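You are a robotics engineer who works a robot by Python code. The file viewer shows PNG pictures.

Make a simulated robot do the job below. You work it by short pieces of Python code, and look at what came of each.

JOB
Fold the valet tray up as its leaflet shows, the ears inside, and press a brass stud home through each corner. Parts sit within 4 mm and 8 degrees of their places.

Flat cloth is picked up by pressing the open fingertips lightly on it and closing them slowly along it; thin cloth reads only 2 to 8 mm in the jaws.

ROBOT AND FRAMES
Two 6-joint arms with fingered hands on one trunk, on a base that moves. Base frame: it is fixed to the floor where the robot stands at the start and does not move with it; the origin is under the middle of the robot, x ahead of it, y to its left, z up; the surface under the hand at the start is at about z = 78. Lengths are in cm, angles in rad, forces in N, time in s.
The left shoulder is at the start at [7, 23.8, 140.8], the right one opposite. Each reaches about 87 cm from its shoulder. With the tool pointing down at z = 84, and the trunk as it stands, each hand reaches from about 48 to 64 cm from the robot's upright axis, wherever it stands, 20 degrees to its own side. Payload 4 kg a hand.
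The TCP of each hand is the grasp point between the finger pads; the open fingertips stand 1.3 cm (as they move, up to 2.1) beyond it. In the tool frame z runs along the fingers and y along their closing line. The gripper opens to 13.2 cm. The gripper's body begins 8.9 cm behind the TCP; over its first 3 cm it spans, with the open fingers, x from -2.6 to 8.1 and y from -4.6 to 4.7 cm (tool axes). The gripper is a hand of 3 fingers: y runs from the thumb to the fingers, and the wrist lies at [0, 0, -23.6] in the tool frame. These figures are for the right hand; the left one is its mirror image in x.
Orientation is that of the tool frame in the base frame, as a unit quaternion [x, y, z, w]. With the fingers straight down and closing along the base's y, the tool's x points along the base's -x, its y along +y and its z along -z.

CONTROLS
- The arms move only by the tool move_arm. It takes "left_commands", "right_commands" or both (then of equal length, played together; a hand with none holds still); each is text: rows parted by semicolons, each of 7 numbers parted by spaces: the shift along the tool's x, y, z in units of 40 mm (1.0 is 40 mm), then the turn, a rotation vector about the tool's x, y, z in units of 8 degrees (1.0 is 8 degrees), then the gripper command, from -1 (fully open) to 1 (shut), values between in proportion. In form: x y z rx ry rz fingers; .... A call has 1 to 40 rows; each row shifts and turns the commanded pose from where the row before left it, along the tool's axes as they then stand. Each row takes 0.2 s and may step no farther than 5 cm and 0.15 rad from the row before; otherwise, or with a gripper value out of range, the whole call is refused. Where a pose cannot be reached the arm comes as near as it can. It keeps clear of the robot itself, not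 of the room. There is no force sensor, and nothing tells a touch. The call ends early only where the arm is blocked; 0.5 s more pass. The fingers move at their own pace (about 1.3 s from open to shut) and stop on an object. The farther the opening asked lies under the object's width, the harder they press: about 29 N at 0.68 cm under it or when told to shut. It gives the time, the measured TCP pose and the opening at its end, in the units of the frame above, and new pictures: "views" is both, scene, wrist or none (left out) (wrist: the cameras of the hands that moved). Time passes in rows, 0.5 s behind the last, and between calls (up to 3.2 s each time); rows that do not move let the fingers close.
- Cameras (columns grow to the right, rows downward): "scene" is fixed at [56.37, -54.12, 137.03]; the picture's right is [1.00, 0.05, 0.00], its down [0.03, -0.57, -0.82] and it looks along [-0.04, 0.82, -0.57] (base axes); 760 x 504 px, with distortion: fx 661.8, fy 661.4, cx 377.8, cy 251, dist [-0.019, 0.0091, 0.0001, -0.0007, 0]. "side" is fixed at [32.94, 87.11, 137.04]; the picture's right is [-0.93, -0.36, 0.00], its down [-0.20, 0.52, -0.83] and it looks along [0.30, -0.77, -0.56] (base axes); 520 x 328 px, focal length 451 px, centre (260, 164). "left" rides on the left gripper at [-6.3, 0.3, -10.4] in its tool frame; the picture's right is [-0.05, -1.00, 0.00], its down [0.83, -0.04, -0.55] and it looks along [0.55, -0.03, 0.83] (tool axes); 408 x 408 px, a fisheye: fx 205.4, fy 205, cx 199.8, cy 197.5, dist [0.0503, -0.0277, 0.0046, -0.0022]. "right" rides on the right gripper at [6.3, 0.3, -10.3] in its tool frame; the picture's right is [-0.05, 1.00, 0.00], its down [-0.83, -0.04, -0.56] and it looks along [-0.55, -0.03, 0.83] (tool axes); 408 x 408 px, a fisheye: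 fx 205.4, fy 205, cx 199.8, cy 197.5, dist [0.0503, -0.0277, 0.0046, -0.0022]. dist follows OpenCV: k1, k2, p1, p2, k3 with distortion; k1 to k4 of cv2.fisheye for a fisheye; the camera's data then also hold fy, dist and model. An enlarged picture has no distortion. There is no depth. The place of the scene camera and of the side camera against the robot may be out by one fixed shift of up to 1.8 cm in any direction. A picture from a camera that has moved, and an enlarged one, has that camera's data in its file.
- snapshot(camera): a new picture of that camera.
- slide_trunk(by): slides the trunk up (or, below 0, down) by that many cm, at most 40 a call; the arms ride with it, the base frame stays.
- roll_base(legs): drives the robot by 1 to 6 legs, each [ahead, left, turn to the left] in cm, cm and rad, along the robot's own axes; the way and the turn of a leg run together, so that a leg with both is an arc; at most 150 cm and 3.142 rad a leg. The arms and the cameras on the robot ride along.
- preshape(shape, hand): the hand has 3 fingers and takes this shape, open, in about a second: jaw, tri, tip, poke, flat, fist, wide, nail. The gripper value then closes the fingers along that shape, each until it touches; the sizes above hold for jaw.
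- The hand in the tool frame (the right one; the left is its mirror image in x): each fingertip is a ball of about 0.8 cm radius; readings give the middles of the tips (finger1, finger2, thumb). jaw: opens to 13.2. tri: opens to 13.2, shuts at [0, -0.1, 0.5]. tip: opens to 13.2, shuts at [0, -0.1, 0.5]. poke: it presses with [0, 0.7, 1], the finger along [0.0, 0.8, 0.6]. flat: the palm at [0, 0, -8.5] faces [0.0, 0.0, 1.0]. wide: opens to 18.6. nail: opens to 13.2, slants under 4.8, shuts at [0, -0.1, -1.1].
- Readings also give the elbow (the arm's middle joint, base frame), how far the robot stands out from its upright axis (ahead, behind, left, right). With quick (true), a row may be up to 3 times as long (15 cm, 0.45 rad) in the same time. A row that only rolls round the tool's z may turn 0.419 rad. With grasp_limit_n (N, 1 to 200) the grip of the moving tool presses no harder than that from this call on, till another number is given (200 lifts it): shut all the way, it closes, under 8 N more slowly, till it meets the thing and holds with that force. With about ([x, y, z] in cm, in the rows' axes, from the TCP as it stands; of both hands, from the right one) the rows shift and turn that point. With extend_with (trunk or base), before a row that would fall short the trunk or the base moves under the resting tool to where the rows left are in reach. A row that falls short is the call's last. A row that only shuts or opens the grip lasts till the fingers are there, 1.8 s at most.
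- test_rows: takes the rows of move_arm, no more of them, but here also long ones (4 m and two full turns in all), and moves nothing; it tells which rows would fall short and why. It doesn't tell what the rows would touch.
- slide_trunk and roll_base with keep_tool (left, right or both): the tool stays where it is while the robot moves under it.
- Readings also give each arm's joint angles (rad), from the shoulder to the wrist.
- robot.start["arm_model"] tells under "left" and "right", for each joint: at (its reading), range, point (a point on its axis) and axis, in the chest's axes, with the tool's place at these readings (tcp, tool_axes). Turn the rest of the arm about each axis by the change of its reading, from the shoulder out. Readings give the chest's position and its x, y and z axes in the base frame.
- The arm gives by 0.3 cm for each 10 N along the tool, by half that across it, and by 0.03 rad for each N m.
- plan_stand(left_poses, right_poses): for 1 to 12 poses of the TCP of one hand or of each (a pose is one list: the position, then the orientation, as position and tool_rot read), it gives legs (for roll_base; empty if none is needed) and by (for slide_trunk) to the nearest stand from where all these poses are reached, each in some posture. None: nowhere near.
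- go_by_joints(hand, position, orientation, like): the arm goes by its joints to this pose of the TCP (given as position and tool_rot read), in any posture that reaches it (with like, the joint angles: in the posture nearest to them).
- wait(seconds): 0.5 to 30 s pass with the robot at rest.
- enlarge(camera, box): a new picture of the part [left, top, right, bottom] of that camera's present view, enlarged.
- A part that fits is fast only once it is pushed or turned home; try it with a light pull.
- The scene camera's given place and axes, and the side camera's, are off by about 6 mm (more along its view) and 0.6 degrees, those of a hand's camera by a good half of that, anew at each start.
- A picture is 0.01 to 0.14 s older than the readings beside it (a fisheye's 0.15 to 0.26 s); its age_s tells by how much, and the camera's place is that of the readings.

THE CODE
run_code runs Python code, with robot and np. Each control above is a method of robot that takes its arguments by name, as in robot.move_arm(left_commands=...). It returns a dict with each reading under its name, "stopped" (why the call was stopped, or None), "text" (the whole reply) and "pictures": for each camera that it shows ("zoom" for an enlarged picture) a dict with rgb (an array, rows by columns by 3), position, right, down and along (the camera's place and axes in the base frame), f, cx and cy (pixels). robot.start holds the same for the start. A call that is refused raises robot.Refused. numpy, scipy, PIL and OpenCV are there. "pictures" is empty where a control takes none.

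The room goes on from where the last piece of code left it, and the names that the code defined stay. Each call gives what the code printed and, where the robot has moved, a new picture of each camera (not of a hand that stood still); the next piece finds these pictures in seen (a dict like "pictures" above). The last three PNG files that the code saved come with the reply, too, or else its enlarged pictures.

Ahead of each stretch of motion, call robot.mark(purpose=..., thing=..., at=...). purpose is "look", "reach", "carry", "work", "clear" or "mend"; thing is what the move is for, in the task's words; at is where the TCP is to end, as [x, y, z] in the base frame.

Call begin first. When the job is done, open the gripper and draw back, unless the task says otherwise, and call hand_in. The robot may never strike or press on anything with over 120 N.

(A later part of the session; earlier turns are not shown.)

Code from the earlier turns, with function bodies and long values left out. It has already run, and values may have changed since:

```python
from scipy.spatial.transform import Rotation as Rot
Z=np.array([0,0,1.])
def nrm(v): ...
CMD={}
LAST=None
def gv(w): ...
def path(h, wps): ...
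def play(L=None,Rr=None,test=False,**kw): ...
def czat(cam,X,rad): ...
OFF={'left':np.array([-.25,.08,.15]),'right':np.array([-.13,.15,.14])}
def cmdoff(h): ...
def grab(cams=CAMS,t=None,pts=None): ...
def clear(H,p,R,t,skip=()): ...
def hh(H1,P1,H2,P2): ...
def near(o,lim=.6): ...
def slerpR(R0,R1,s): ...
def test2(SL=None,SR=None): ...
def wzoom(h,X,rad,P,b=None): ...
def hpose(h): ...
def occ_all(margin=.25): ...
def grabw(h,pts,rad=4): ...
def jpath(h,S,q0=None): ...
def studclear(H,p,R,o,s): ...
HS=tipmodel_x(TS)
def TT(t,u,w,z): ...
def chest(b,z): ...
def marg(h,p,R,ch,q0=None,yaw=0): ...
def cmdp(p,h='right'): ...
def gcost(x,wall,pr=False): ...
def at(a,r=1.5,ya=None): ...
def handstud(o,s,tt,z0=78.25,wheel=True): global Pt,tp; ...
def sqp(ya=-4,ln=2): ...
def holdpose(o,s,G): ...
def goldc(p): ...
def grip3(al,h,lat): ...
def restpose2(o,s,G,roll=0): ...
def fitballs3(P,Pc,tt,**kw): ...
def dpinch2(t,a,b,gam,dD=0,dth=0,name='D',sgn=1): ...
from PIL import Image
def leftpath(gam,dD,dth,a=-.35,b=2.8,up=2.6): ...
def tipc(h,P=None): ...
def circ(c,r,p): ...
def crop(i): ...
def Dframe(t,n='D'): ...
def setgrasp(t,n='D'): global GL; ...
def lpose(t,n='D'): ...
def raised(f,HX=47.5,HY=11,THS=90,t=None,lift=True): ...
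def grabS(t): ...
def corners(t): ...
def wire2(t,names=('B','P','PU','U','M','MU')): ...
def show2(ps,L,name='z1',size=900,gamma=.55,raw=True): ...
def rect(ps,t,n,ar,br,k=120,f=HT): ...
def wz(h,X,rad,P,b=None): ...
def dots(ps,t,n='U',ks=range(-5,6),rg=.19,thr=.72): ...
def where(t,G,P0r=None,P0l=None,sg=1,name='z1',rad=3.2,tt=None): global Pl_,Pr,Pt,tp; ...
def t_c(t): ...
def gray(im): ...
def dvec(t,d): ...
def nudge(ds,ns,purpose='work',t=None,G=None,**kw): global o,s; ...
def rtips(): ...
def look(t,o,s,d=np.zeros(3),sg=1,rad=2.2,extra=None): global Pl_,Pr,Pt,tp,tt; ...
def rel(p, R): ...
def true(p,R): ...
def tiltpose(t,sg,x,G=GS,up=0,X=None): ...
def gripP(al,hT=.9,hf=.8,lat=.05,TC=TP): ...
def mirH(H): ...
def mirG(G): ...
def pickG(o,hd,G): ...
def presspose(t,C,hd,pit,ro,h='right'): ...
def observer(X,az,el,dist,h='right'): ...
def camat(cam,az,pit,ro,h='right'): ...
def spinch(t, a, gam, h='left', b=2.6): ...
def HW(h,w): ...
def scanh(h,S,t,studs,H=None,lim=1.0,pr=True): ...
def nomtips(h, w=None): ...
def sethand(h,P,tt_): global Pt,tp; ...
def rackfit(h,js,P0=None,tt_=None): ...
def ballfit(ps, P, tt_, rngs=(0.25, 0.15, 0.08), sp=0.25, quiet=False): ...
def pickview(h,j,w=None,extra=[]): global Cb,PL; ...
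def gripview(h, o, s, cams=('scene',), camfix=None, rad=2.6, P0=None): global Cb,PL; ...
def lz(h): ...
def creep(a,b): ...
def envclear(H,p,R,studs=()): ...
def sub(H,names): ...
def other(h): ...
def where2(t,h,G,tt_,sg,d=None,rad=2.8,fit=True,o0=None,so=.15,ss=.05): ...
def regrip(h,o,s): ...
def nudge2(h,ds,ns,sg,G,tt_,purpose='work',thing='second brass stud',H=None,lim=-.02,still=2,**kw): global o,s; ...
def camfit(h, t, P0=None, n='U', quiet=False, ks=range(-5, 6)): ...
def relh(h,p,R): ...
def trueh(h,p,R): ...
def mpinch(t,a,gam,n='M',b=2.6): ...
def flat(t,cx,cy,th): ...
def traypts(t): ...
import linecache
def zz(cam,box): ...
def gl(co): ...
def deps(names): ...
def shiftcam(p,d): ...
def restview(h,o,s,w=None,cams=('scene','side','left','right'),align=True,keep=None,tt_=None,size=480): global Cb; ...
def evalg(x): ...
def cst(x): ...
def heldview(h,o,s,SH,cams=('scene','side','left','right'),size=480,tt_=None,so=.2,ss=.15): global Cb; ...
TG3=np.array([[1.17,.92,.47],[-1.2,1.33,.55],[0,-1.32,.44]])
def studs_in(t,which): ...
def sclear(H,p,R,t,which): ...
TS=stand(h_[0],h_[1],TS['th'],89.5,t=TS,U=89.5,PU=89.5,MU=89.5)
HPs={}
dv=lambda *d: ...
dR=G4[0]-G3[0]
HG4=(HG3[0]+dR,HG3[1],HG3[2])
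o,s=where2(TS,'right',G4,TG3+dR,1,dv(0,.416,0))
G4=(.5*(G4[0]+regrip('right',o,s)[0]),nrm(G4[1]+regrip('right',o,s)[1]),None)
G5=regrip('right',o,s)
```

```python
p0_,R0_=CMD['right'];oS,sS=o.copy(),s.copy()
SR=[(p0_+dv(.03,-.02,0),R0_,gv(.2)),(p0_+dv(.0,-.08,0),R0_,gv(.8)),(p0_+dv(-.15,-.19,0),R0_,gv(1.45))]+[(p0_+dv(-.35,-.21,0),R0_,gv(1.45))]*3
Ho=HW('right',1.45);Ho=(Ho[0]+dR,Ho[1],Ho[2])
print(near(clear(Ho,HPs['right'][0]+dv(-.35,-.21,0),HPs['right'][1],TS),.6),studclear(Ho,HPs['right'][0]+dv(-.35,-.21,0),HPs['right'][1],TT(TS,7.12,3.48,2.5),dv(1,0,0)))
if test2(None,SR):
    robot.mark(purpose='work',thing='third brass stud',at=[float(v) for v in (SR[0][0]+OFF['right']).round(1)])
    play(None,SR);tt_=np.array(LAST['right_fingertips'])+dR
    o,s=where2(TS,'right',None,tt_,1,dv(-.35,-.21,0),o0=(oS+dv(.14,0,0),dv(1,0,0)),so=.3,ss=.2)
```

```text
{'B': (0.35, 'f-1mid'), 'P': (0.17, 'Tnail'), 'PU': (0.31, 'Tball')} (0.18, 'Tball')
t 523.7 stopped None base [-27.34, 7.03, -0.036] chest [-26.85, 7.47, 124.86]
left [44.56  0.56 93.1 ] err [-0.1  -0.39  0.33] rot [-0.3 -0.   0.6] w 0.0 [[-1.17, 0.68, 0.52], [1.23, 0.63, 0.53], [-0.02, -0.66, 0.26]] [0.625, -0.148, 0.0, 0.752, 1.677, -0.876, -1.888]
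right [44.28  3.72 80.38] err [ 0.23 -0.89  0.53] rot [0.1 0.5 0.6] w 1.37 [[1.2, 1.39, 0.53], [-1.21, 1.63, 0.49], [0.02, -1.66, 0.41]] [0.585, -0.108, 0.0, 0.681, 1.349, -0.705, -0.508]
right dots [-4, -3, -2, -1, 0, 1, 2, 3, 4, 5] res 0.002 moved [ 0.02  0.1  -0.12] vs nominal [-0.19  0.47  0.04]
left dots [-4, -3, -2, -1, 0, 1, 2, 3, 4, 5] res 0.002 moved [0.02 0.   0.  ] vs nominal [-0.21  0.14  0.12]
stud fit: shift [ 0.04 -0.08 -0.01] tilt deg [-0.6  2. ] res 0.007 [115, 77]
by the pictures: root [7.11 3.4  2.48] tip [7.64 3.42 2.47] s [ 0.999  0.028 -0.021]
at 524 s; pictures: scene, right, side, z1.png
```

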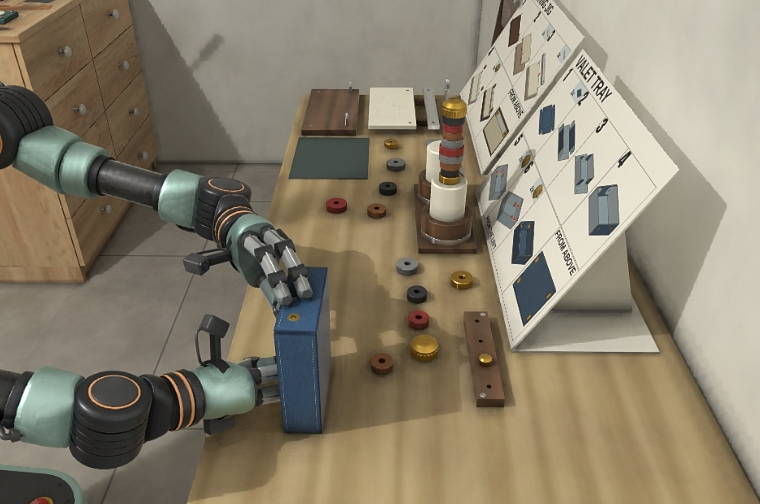

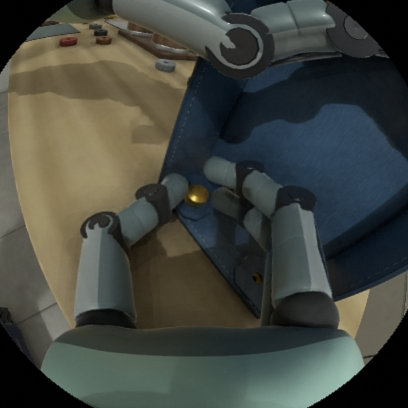

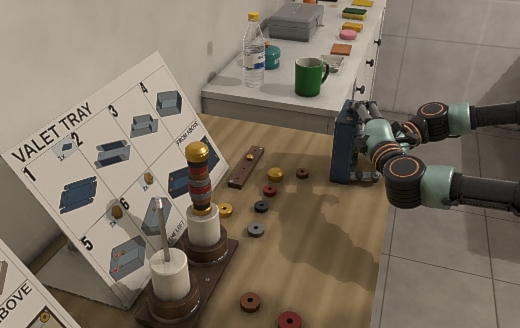

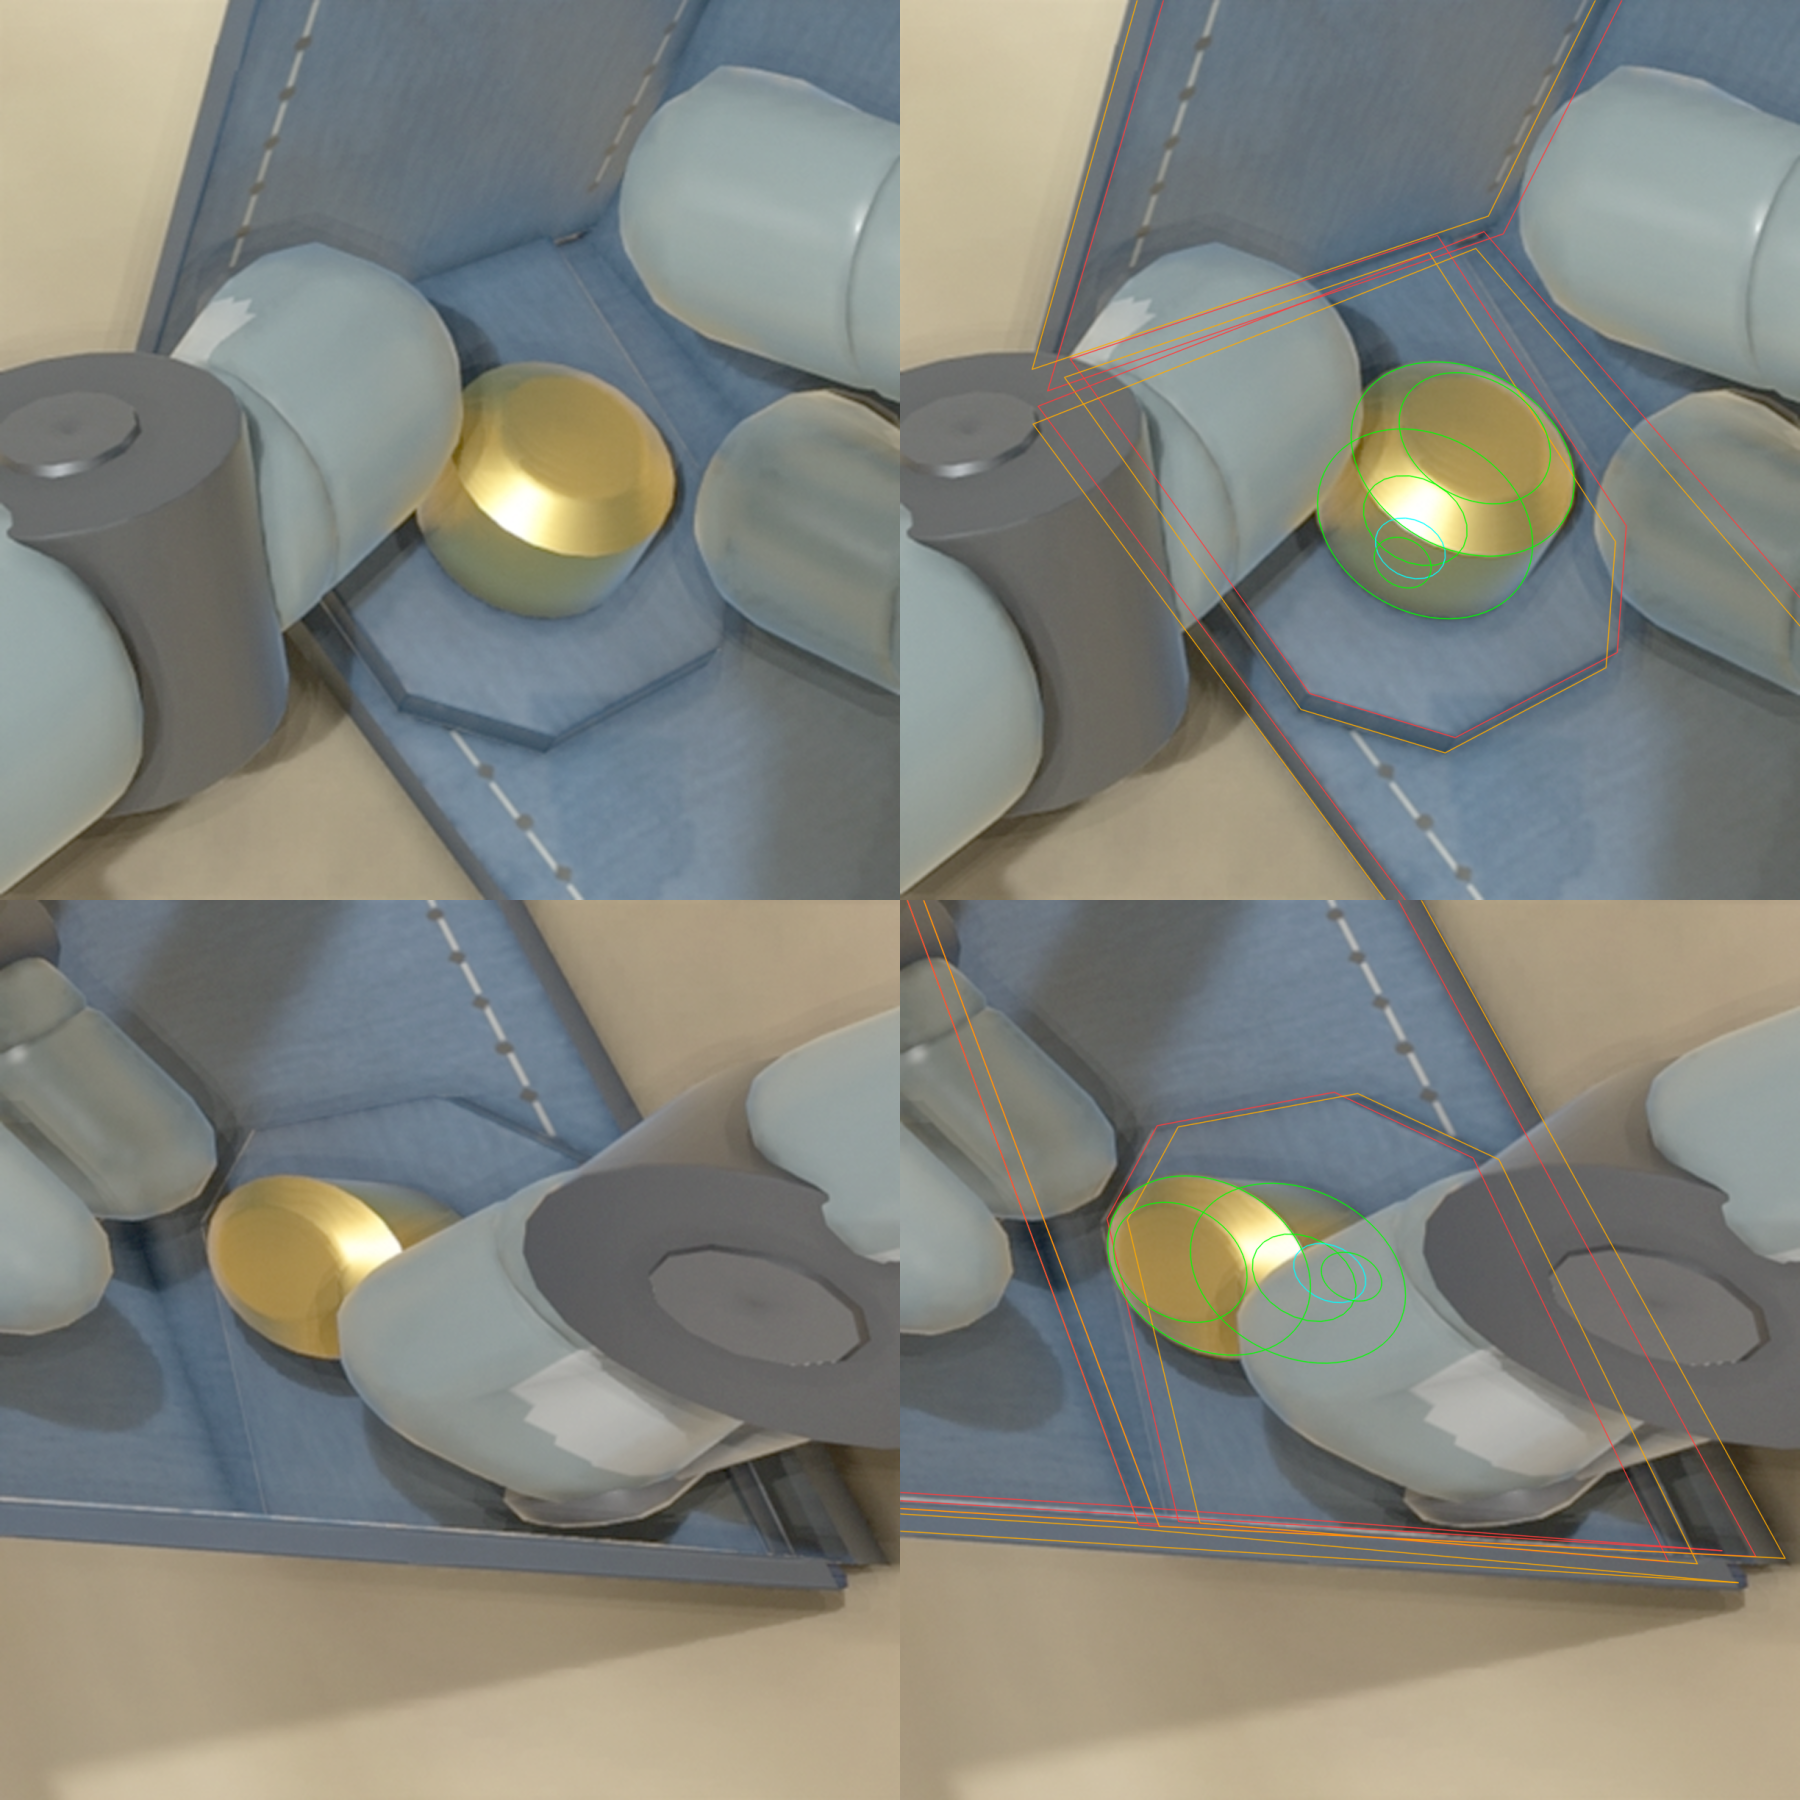

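```python
oS,sS=TT(TS,7.12,3.4,2.48),dv(1,0,0);HSr=(HS[0]+dR,HS[1],HS[2])
pp,Rp=presspose(TS,TT(TS,6.12-.76-.35,3.42,2.5),43,18,9);pp=pp-Rp@dR
pc,Rc=relh('right',pp,Rp);p0_,R0_=CMD['right'];up=dv(-1,0,0)
SR=path('right',[(2,p0_+1.05*up+dv(0,-.1,0),None,gv(1.45)),(2,p0_+1.4*up+dv(0,-.15,0),None,1),(1,p0_+1.45*up+dv(0,-.15,0)+(pc-p0_)*[.1,.1,0],None,1),(3,pc+.15*up,Rc,1),(1,pc,Rc,1),(5,pc-.9*up,Rc,1),(2,None,None,None)])
w=9
for i,(p,R,g) in enumerate(SR[:10]):
    P_=trueh('right',p,R);H=HSr if g>.99 else HW('right',(1-g)*6.6);H=H if g>.99 else (H[0]+dR,H[1],H[2]);c=clear(H,*P_,TS);sc=studclear(H,*P_,oS,sS);print(round(g,2),near(c,.5),sc,hh(H,P_,HW('left',.3),hpose('left')));w=min(w,sc[0]+(i>8),*[v[0] for v in c.values()])
P_=trueh('right',*SR[-1][:2]);print(near(clear(HSr,P_[0]+.55*up,P_[1],TS),.7));mm=[m_ for m_,q_ in jpath('right',SR)];print(mm,w)
if w>.05 and min(mm)>.02 and test2(None,SR):
    robot.mark(purpose='work',thing='third brass stud, pressed home',at=[float(v) for v in (SR[-1][0]+OFF['right']).round(1)])
    r=play(None,SR,grasp_limit_n=200);HPs['right']=(P_[0]+.55*up,P_[1])
    X=TT(TS,6.6,3.4,2.5);show2([wz(k_,X,2.6,HPs[k_]) for k_ in('right','left')],wire2(TS),size=800,raw=False)
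```

```text
0.78 {'B': (0.31, 'f-1mid'), 'P': (0.1, 'Tnail')} (0.53, 'Tball') (4.15, 'cam', 'cam')
0.78 {'B': (0.31, 'f-1mid'), 'P': (0.14, 'Tnail')} (0.81, 'Tball') (3.87, 'f+1prox', 'Tmid')
0.89 {'P': (0.4, 'Tnail')} (0.85, 'f-1ball') (3.66, 'f+1mid', 'Tmid')
1.0 {} (0.38, 'f-1ball') (3.32, 'f+1mid', 'Tprox')
1.0 {} (0.4, 'f-1ball') (3.28, 'f+1mid', 'Tprox')
1.0 {} (0.4, 'f-1ball') (3.41, 'f+1mid', 'Tprox')
1.0 {} (0.46, 'f-1ball') (3.53, 'f+1mid', 'Tprox')
1.0 {} (0.49, 'f-1ball') (3.46, 'cam', 'f+1dist')
1.0 {} (0.34, 'f-1ball') (3.52, 'cam', 'f+1dist')
1.0 {} (0.14, 'f-1ball') (3.6, 'cam', 'f+1dist')
{'P': (0.52, 'f+1ball')}
[0.13, 0.13, 0.12, 0.12, 0.12, 0.12, 0.11, 0.1, 0.1, 0.1, 0.11, 0.11, 0.11, 0.11, 0.11, 0.11] 0.1
t 527.0 stopped None base [-27.34, 7.03, -0.036] chest [-27.0, 7.43, 124.72]
left [44.53  0.6  93.11] err [-0.13 -0.35  0.34] rot [-0.3 -0.   0.6] w 0.0 [[-1.17, 0.68, 0.52], [1.23, 0.63, 0.53], [-0.02, -0.66, 0.26]] [0.627, -0.148, 0.0, 0.749, 1.679, -0.876, -1.89]
right [44.86  4.36 81.24] err [ 0.25 -0.8   0.79] rot [0.4 0.2 0.4] w 0.0 [[1.23, 0.16, 0.38], [-1.19, 0.13, 0.29], [-0.01, 0.06, -0.02]] [0.579, -0.129, 0.0, 0.721, 1.29, -0.668, -0.188]
at 527 s; pictures: scene, right, side, z1.png
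```

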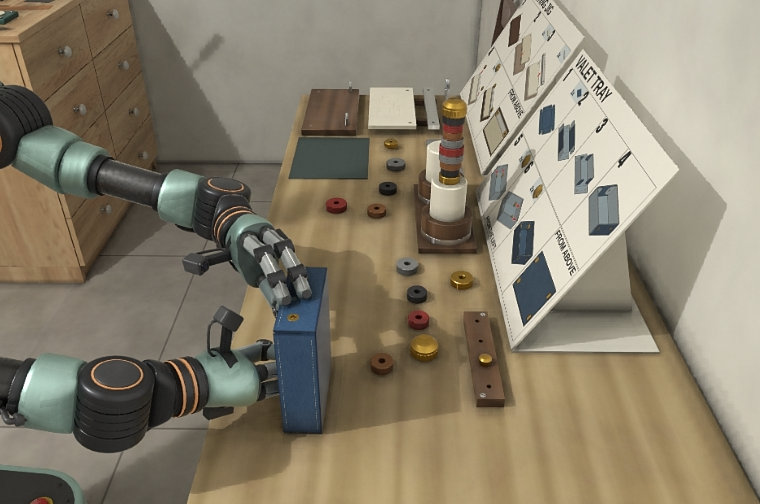

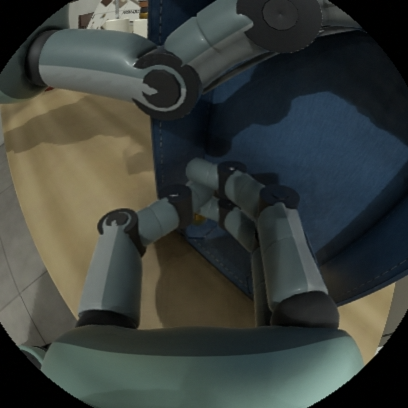

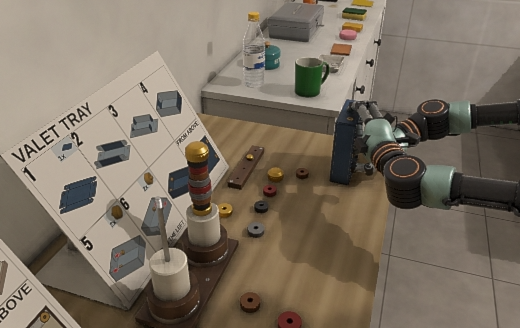

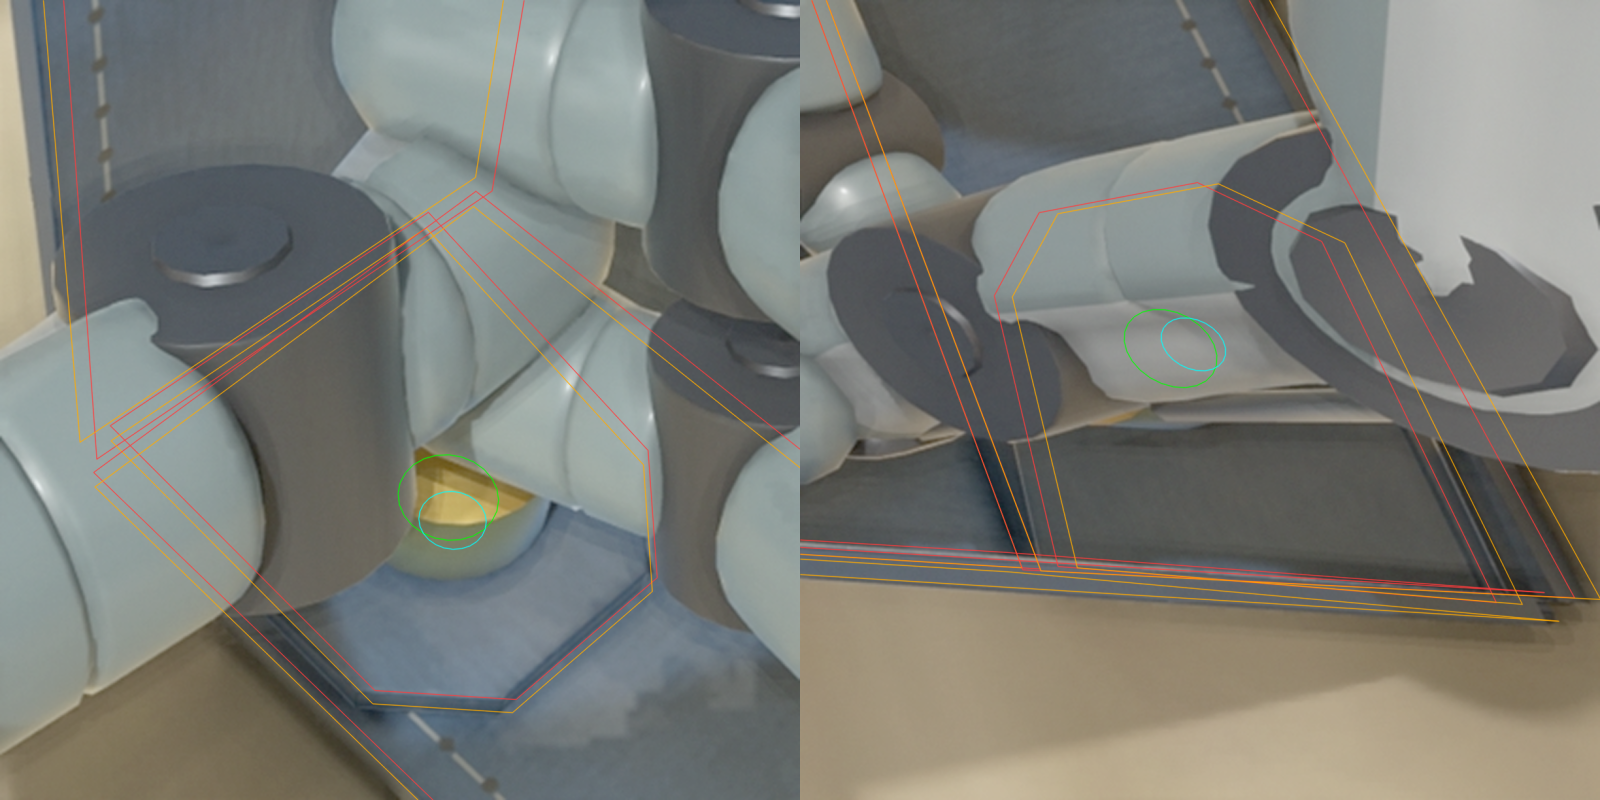

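```python
pc,Rc=CMD['right'];OFF['right']=np.array([.25,-.9,.53])
robot.mark(purpose='work',thing='third brass stud, pressed home',at=[float(v) for v in (pc-.3*Z+OFF['right']).round(1)])
r=play(None,path('right',[(2,pc-.3*Z,Rc,1),(1,None,None,None)]))
pc,Rc=CMD['right']
SR=path('right',[(3,pc+[0,0,1.8],Rc,1),(3,pc+[-2.6,-1.4,2.6],Rc,1),(3,pc+[-6.2,-5,3.2],Rc,1),(1,None,None,None)]);w=9
for p,R,g in SR:
    c=clear(HS,p+OFF['right'],R,TS);o_=hh(HS,(p+OFF['right'],R),HW('left',.3),hpose('left'));w=min(w,o_[0],*[v[0] for v in c.values()]);print(near(c,.8),o_[0],end=' ')
mm=[m_ for m_,q_ in jpath('right',SR)];print(mm,w)
```

```text
t 527.7 stopped None base [-27.34, 7.03, -0.036] chest [-27.05, 7.42, 124.72]
left [44.51  0.61 93.1 ] err [-0.15 -0.34  0.33] rot [-0.3 -0.   0.6] w 0.0 [[-1.17, 0.68, 0.52], [1.23, 0.63, 0.53], [-0.02, -0.66, 0.26]] [0.627, -0.148, 0.0, 0.747, 1.679, -0.876, -1.89]
right [44.88  4.37 81.21] err [ 0.27 -0.79  1.06] rot [0.3 0.1 0.7] w 0.0 [[1.23, 0.16, 0.38], [-1.19, 0.13, 0.29], [-0.01, 0.06, -0.02]] [0.583, -0.129, 0.0, 0.71, 1.3, -0.667, -0.201]
{'B': (0.62, 'f+1mid'), 'P': (0.75, 'f+1ball')} 3.56 {'B': (0.63, 'f+1mid'), 'P': (0.75, 'f+1ball')} 3.32 {'B': (0.63, 'f+1mid'), 'P': (0.75, 'f+1ball')} 3.15 {} 3.14 {} 2.66 {} 2.41 {} 2.77 {} 3.92 {} 4.63 {} 4.63 [0.1, 0.1, 0.1, 0.09, 0.08, 0.07, 0.08, 0.11, 0.12, 0.12] 0.62
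at 528 s; pictures: scene, side
```

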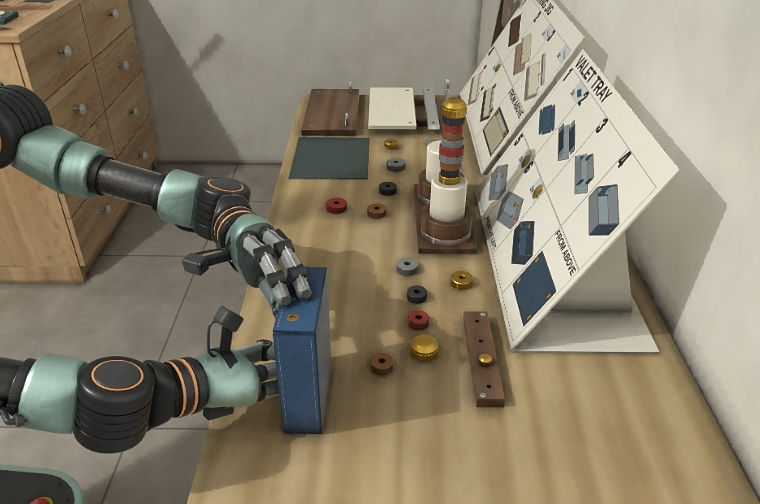

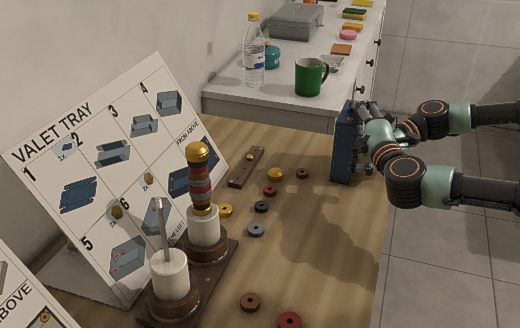

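```python
Robs=np.array([[0.122569057,0.933580426,0.336755718],[0.319303311,-0.358367950,0.877278638],[0.939692621,0,-0.342020143]]);Robs=Rot.from_matrix(Robs).as_matrix()
pobs=np.array([31.2,-9.2,91.6]);bC=np.array([-7.8,-3.2,-.133])
SR=path('right',[(3,pc+[0,0,1.8],Rc,1),(3,pc+[-2.6,-1.5,2.6],Rc,1),(3,pc+[-6.8,-5.5,3.6],slerpR(Rc,Robs,.15),1),(7,cmdp(pobs),Robs,-1),(1,None,None,None)]);w=9
for p,R,g in SR:
    H=HS if g>.99 else HW('right',(1-g)*6.6);c=clear(H,p+OFF['right'],R,TS);o_=hh(H,(p+OFF['right'],R),HW('left',.3),hpose('left'));w=min(w,o_[0],*[v[0] for v in c.values()]);print(near(c,2.5 if g<.99 else .8),o_[0],end=' ')
mm=[m_ for m_,q_ in jpath('right',SR)];print(mm,w)
b0=np.array(LAST['robot x, y, heading']);q=jpath('right',SR)[-1][1]
for k_ in np.linspace(0,1,5): b=b0+(bC-b0)*k_;m_,q=marg('right',pobs,Robs,chest(b,124.85),q,b[2]);print(round(m_,2),q.round(2))
if w>.5 and min(mm)>.02 and test2(None,SR):
    robot.mark(purpose='clear',thing='third brass stud',at=[float(v) for v in pobs])
    r=play(None,SR);print(cmdoff('right'))
```

```text
{'B': (0.62, 'f+1mid'), 'P': (0.75, 'f+1ball')} 3.56 {'B': (0.63, 'f+1mid'), 'P': (0.75, 'f+1ball')} 3.32 {'B': (0.63, 'f+1mid'), 'P': (0.75, 'f+1ball')} 3.15 {} 3.17 {} 2.71 {} 2.45 {} 2.7 {} 3.74 {} 5.03 {} 6.17 {} 7.37 {} 8.2 {} 9.08 {} 9.95 {} 10.43 {} 10.37 {} 10.37 [0.1, 0.1, 0.1, 0.09, 0.08, 0.08, 0.09, 0.12, 0.16, 0.21, 0.26, 0.32, 0.38, 0.42, 0.46, 0.47, 0.47] 0.62
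0.46 [ 0.35  0.28  0.    1.39  1.43 -1.37  0.27]
0.4 [ 0.21  0.22  0.    1.61  1.37 -1.37  0.34]
0.33 [ 0.07  0.15  0.    1.79  1.3  -1.39  0.39]
0.23 [-0.07  0.05  0.    1.95  1.2  -1.43  0.39]
0.09 [-0.21 -0.09  0.    2.09  1.09 -1.51  0.35]
t 532.2 stopped None base [-27.34, 7.03, -0.036] chest [-26.94, 7.43, 124.76]
left [44.55  0.5  93.15] err [-0.11 -0.45  0.38] rot [-0.3 -0.   0.6] w 0.0 [[-1.17, 0.68, 0.52], [1.23, 0.63, 0.53], [-0.02, -0.66, 0.26]] [0.625, -0.148, 0.0, 0.75, 1.679, -0.876, -1.888]
right [31.46 -9.38 91.56] err [ 0.51 -1.08  0.49] rot [-0.1  0.3  0.6] w 13.1 [[1.22, 7.46, 0.53], [-1.21, 7.37, 0.52], [-0.03, -7.53, 0.38]] [0.365, 0.288, 0.0, 1.372, 1.445, -1.391, 0.258]
(array([ 0.42, -1.08,  0.53]), array([ 0.1 ,  0.02, -0.05]))
at 532 s; pictures: scene, right, side
```

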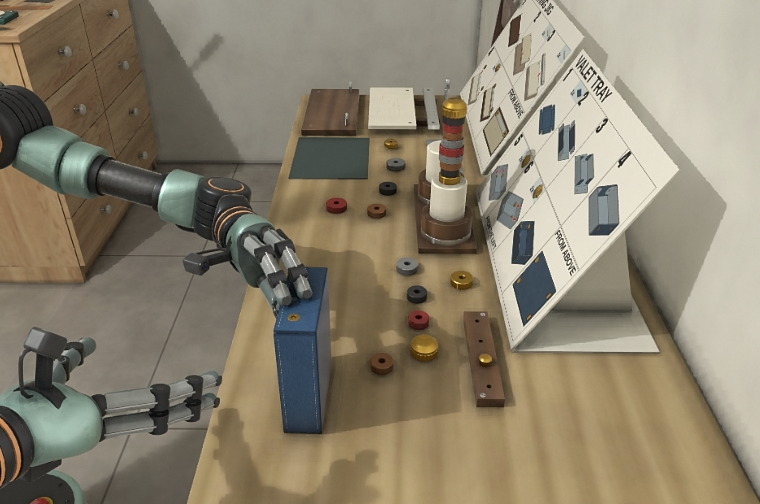

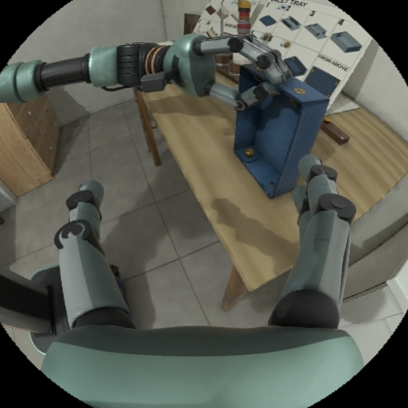

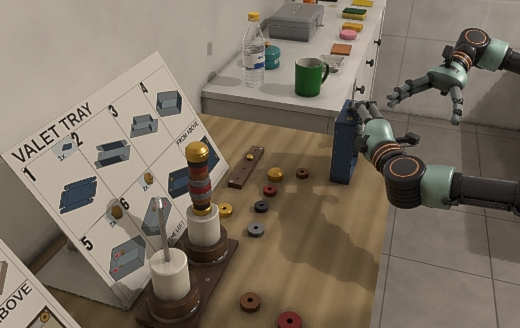

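```python
OFF['right']=np.array([.46,-1.08,.51]);pl0,Rl0=CMD['left']
SL=[(pl0+[0,0,h_],Rl0,1) for h_ in(.25,.6,.85,.85,.85)]
if test2(SL,None):
    robot.mark(purpose='work',thing='valet tray, a light pull on the third stud',at=[float(v) for v in (SL[-1][0]+OFF['left']).round(1)])
    play(SL,None)
    X=TT(TS,6.4,3.4,2.5)
    ps=[czat('scene',TT(TS,6.4,-5,2),4),czat('side',TT(TS,6.4,5,2),4),wzoom('right',TT(TS,6.4,0,2.5),6,hpose('right')),wzoom('left',X,3.5,hpose('left'))]
    ims=[crop((255*(p['rgb']/255.)**.6).astype(np.uint8)) for p in ps];Image.fromarray(np.vstack([np.hstack(ims[:2]),np.hstack(ims[2:])])).save('z1.png')
```

```text
t 534.1 stopped None base [-27.34, 7.03, -0.036] chest [-26.88, 7.31, 124.89]
left [44.53  0.61 93.78] err [-0.13 -0.34  0.16] rot [-0.2  0.2  0.5] w 0.0 [[-1.17, 0.68, 0.52], [1.22, 0.47, 0.5], [-0.09, -0.78, 0.28]] [0.607, -0.148, 0.0, 0.808, 1.641, -0.874, -1.834]
right [31.51 -9.41 91.53] err [ 0.56 -1.11  0.46] rot [-0.2  0.4  0.5] w 13.1 [[1.22, 7.46, 0.53], [-1.21, 7.37, 0.52], [-0.03, -7.53, 0.38]] [0.365, 0.288, 0.0, 1.375, 1.445, -1.391, 0.26]
at 534 s; pictures: scene, left, side, z1.png
```

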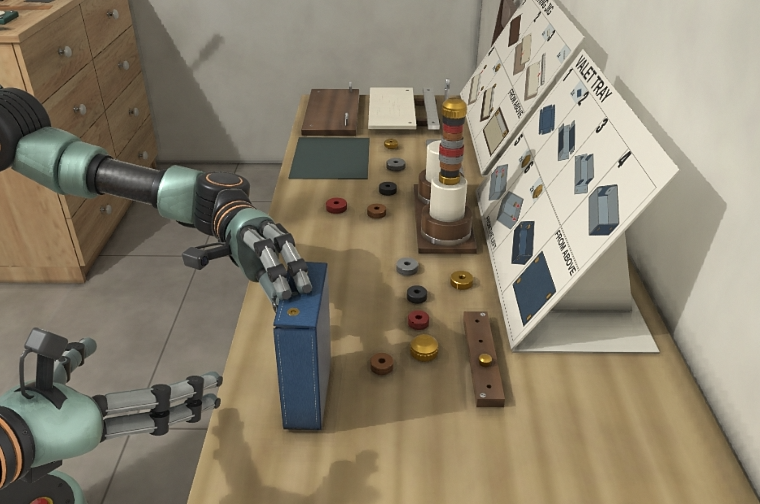

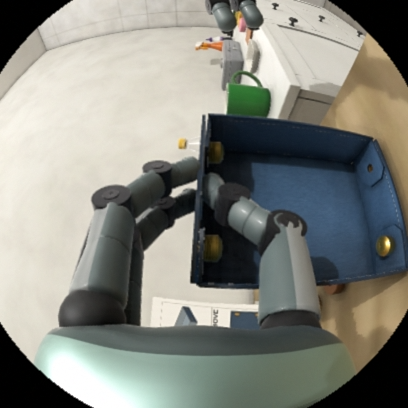

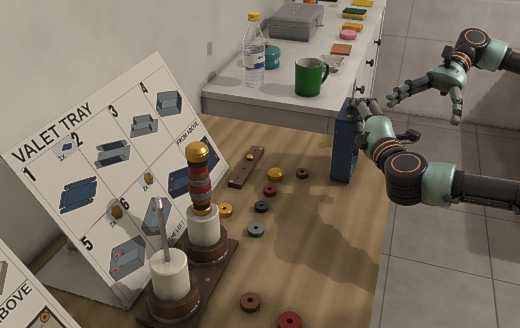

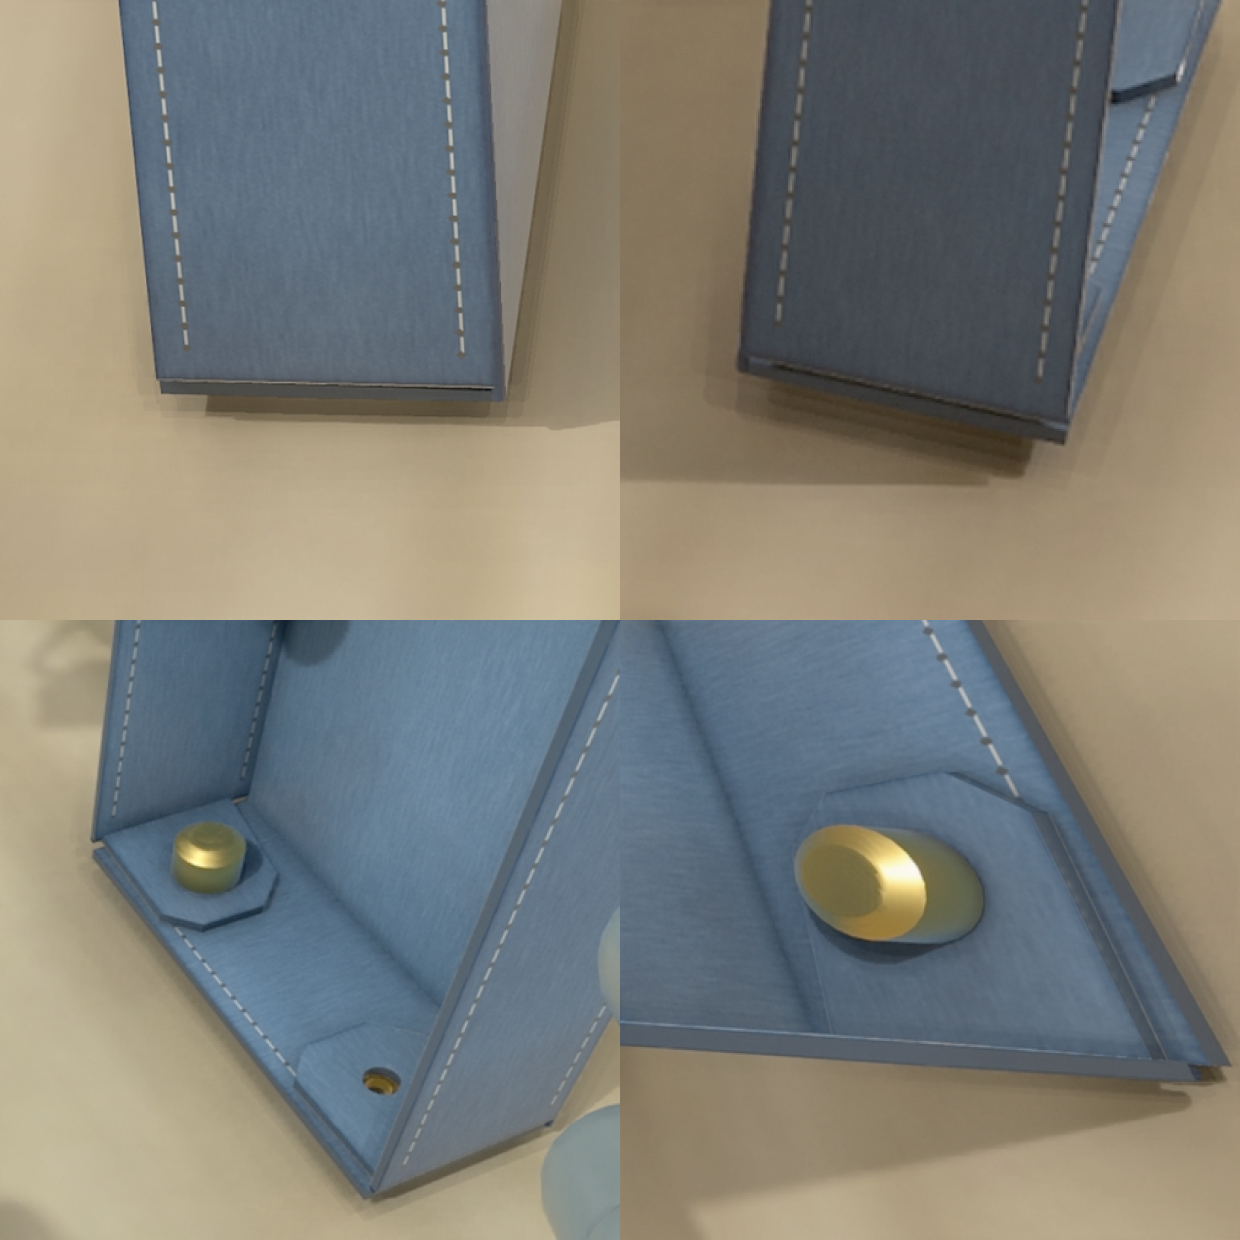

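```python
OFF['left']=np.array([-.12,-.35,.19]);OCC=occ_all();t0=dict(TS,z=TS['z']+.65,pit=88.5,cx=TS['cx']-.15)
P=grab(('scene','side'),t0,[TT(t0,5,0,2),TT(t0,-5,0,2)])+grabw('left',[TT(t0,7,0,2)],6.5)+grabw('right',[TT(t0,5,0,2),TT(t0,-5,0,2)],6.5)
TH=fit2(P,['cx','cy','z','th','pit','rx'],t0,rngs=(.4,.2,.1))[0];corners(TH)
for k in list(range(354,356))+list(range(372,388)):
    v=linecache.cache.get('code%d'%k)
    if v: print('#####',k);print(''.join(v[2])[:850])
```

```text
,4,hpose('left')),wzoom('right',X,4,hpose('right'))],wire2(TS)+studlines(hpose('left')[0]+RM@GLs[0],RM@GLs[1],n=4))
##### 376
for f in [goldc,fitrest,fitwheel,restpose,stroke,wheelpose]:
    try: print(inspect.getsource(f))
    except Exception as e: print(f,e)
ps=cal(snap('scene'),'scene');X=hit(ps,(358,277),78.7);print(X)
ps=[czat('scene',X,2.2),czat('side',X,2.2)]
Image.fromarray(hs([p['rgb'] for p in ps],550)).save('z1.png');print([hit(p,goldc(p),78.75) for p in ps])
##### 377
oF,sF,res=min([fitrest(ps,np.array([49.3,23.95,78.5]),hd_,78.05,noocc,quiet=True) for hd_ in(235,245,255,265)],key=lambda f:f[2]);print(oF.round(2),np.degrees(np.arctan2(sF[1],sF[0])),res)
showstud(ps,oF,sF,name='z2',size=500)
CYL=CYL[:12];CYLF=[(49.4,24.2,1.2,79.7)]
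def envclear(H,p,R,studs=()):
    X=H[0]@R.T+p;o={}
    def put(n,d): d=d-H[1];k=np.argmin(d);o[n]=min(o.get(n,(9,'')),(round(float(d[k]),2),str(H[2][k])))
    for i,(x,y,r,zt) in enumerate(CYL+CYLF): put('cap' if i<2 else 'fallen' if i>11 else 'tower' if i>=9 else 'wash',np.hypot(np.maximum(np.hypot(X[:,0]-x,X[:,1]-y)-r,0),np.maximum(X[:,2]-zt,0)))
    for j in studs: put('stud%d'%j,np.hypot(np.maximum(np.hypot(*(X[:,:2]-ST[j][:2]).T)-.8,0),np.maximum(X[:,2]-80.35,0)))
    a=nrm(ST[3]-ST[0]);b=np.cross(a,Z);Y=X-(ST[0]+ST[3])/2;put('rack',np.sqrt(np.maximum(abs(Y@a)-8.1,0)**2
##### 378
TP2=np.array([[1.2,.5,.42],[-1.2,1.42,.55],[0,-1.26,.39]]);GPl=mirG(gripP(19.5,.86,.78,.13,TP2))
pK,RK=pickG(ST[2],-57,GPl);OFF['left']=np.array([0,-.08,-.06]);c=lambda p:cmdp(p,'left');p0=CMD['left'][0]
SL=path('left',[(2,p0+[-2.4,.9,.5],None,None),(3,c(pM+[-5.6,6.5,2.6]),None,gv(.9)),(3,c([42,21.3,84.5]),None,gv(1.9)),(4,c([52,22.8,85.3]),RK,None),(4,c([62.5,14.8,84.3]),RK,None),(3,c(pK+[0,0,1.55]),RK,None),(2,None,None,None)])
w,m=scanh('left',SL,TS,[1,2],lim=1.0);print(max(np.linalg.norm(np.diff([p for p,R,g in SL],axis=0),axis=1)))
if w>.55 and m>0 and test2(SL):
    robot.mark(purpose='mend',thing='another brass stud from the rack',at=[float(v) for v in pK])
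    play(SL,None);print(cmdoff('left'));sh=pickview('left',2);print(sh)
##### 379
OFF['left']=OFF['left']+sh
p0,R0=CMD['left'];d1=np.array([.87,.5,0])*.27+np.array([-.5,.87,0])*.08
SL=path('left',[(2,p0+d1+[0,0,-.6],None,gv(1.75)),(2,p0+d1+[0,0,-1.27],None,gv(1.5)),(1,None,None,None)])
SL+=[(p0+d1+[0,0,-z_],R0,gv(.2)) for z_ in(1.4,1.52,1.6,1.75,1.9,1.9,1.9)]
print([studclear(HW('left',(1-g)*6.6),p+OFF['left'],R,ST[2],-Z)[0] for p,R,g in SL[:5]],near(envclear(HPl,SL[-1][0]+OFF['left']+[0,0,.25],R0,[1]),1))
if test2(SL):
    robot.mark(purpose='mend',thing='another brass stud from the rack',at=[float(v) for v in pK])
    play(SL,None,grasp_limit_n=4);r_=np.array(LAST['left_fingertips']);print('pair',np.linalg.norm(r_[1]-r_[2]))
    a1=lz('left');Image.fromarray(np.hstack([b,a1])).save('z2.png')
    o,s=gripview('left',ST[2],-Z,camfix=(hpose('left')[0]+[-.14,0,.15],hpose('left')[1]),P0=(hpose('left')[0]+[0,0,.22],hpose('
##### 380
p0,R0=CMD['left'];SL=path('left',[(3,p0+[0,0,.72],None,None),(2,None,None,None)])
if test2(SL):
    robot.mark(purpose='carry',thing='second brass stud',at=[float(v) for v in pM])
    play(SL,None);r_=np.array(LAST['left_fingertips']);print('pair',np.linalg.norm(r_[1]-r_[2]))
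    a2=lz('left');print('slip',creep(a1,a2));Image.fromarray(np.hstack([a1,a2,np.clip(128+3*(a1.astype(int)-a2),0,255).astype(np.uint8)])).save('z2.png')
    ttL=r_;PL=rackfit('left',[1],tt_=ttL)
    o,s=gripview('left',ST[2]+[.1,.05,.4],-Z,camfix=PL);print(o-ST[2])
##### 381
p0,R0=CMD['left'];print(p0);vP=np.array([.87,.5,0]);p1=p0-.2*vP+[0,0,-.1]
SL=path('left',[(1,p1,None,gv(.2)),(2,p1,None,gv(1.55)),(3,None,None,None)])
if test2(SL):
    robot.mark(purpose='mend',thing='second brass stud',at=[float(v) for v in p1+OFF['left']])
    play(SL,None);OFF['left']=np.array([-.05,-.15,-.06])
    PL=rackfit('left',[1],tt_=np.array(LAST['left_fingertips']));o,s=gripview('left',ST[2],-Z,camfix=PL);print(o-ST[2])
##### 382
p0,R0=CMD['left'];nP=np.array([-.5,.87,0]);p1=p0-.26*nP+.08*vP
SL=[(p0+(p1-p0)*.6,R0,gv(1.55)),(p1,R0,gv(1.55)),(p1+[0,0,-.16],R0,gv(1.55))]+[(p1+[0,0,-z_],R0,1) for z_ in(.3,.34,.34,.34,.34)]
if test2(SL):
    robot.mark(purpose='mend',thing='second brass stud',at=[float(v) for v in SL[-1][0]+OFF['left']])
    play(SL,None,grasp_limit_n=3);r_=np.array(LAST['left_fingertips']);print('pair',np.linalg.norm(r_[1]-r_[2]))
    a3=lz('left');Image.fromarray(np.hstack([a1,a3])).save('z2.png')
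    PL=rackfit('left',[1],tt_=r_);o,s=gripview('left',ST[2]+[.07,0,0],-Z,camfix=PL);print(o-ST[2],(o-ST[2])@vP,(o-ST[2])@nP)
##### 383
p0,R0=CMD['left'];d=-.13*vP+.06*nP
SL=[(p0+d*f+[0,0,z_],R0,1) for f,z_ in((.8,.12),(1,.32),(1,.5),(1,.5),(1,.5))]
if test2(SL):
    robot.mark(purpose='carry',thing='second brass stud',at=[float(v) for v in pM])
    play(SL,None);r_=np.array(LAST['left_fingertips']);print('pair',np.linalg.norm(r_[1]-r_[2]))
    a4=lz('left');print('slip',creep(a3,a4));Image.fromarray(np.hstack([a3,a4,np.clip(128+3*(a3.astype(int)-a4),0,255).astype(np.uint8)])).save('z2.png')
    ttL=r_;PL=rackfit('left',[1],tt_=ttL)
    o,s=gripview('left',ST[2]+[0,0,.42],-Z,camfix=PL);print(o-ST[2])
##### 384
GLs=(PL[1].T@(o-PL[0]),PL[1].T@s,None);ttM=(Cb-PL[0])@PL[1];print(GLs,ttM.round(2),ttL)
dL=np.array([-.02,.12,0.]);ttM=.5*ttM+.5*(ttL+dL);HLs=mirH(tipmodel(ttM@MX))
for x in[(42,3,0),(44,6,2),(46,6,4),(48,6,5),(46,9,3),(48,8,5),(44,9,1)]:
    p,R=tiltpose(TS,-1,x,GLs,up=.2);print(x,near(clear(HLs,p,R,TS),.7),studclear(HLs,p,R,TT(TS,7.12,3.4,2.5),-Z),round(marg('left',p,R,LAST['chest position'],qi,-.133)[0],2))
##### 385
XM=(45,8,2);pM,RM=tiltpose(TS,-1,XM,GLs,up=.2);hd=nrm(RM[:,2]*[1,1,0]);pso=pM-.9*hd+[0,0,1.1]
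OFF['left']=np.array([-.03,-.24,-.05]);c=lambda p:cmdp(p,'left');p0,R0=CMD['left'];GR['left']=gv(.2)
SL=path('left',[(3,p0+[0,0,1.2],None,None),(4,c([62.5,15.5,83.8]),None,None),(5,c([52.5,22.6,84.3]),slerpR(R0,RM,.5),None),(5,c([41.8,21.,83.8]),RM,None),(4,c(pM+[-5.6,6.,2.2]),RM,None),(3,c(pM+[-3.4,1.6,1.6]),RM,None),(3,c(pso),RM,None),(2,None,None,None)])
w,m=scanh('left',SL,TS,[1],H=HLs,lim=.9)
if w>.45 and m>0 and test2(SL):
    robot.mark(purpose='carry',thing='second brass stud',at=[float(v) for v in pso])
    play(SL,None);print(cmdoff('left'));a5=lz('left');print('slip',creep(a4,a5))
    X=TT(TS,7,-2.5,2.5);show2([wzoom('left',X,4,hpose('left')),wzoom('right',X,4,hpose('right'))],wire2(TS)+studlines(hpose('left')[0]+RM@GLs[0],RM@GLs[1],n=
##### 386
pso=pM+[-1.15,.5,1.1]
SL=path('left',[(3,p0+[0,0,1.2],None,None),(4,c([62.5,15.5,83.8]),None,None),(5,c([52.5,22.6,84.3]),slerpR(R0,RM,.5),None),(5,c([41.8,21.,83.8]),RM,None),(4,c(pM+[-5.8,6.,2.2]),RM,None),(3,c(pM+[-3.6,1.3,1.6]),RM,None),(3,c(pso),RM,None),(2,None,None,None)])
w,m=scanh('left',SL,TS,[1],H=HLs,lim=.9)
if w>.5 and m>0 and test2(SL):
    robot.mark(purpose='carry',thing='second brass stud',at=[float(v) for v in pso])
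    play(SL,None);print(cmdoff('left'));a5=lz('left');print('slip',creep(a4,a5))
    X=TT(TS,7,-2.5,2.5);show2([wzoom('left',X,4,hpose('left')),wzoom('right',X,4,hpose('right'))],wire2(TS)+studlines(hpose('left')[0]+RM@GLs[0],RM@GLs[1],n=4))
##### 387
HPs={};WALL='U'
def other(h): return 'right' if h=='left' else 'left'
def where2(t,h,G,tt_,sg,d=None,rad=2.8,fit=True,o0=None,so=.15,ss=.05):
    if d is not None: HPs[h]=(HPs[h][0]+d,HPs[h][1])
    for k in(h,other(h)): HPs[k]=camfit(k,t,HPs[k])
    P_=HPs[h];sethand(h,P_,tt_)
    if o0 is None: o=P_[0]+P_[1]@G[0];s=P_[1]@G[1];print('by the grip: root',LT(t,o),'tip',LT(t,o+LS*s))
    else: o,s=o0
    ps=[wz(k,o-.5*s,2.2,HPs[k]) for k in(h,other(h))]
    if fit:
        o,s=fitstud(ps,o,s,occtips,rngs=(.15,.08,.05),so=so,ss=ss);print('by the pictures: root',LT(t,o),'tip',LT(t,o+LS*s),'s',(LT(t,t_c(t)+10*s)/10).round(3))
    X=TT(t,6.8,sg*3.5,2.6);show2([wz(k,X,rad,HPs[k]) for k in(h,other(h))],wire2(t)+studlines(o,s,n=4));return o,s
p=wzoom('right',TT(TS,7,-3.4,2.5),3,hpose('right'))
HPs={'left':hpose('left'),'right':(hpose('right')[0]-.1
at 534 s; pictures: 3491_zoom.png, 3493_zoom.png, 3494_zoom.png
```

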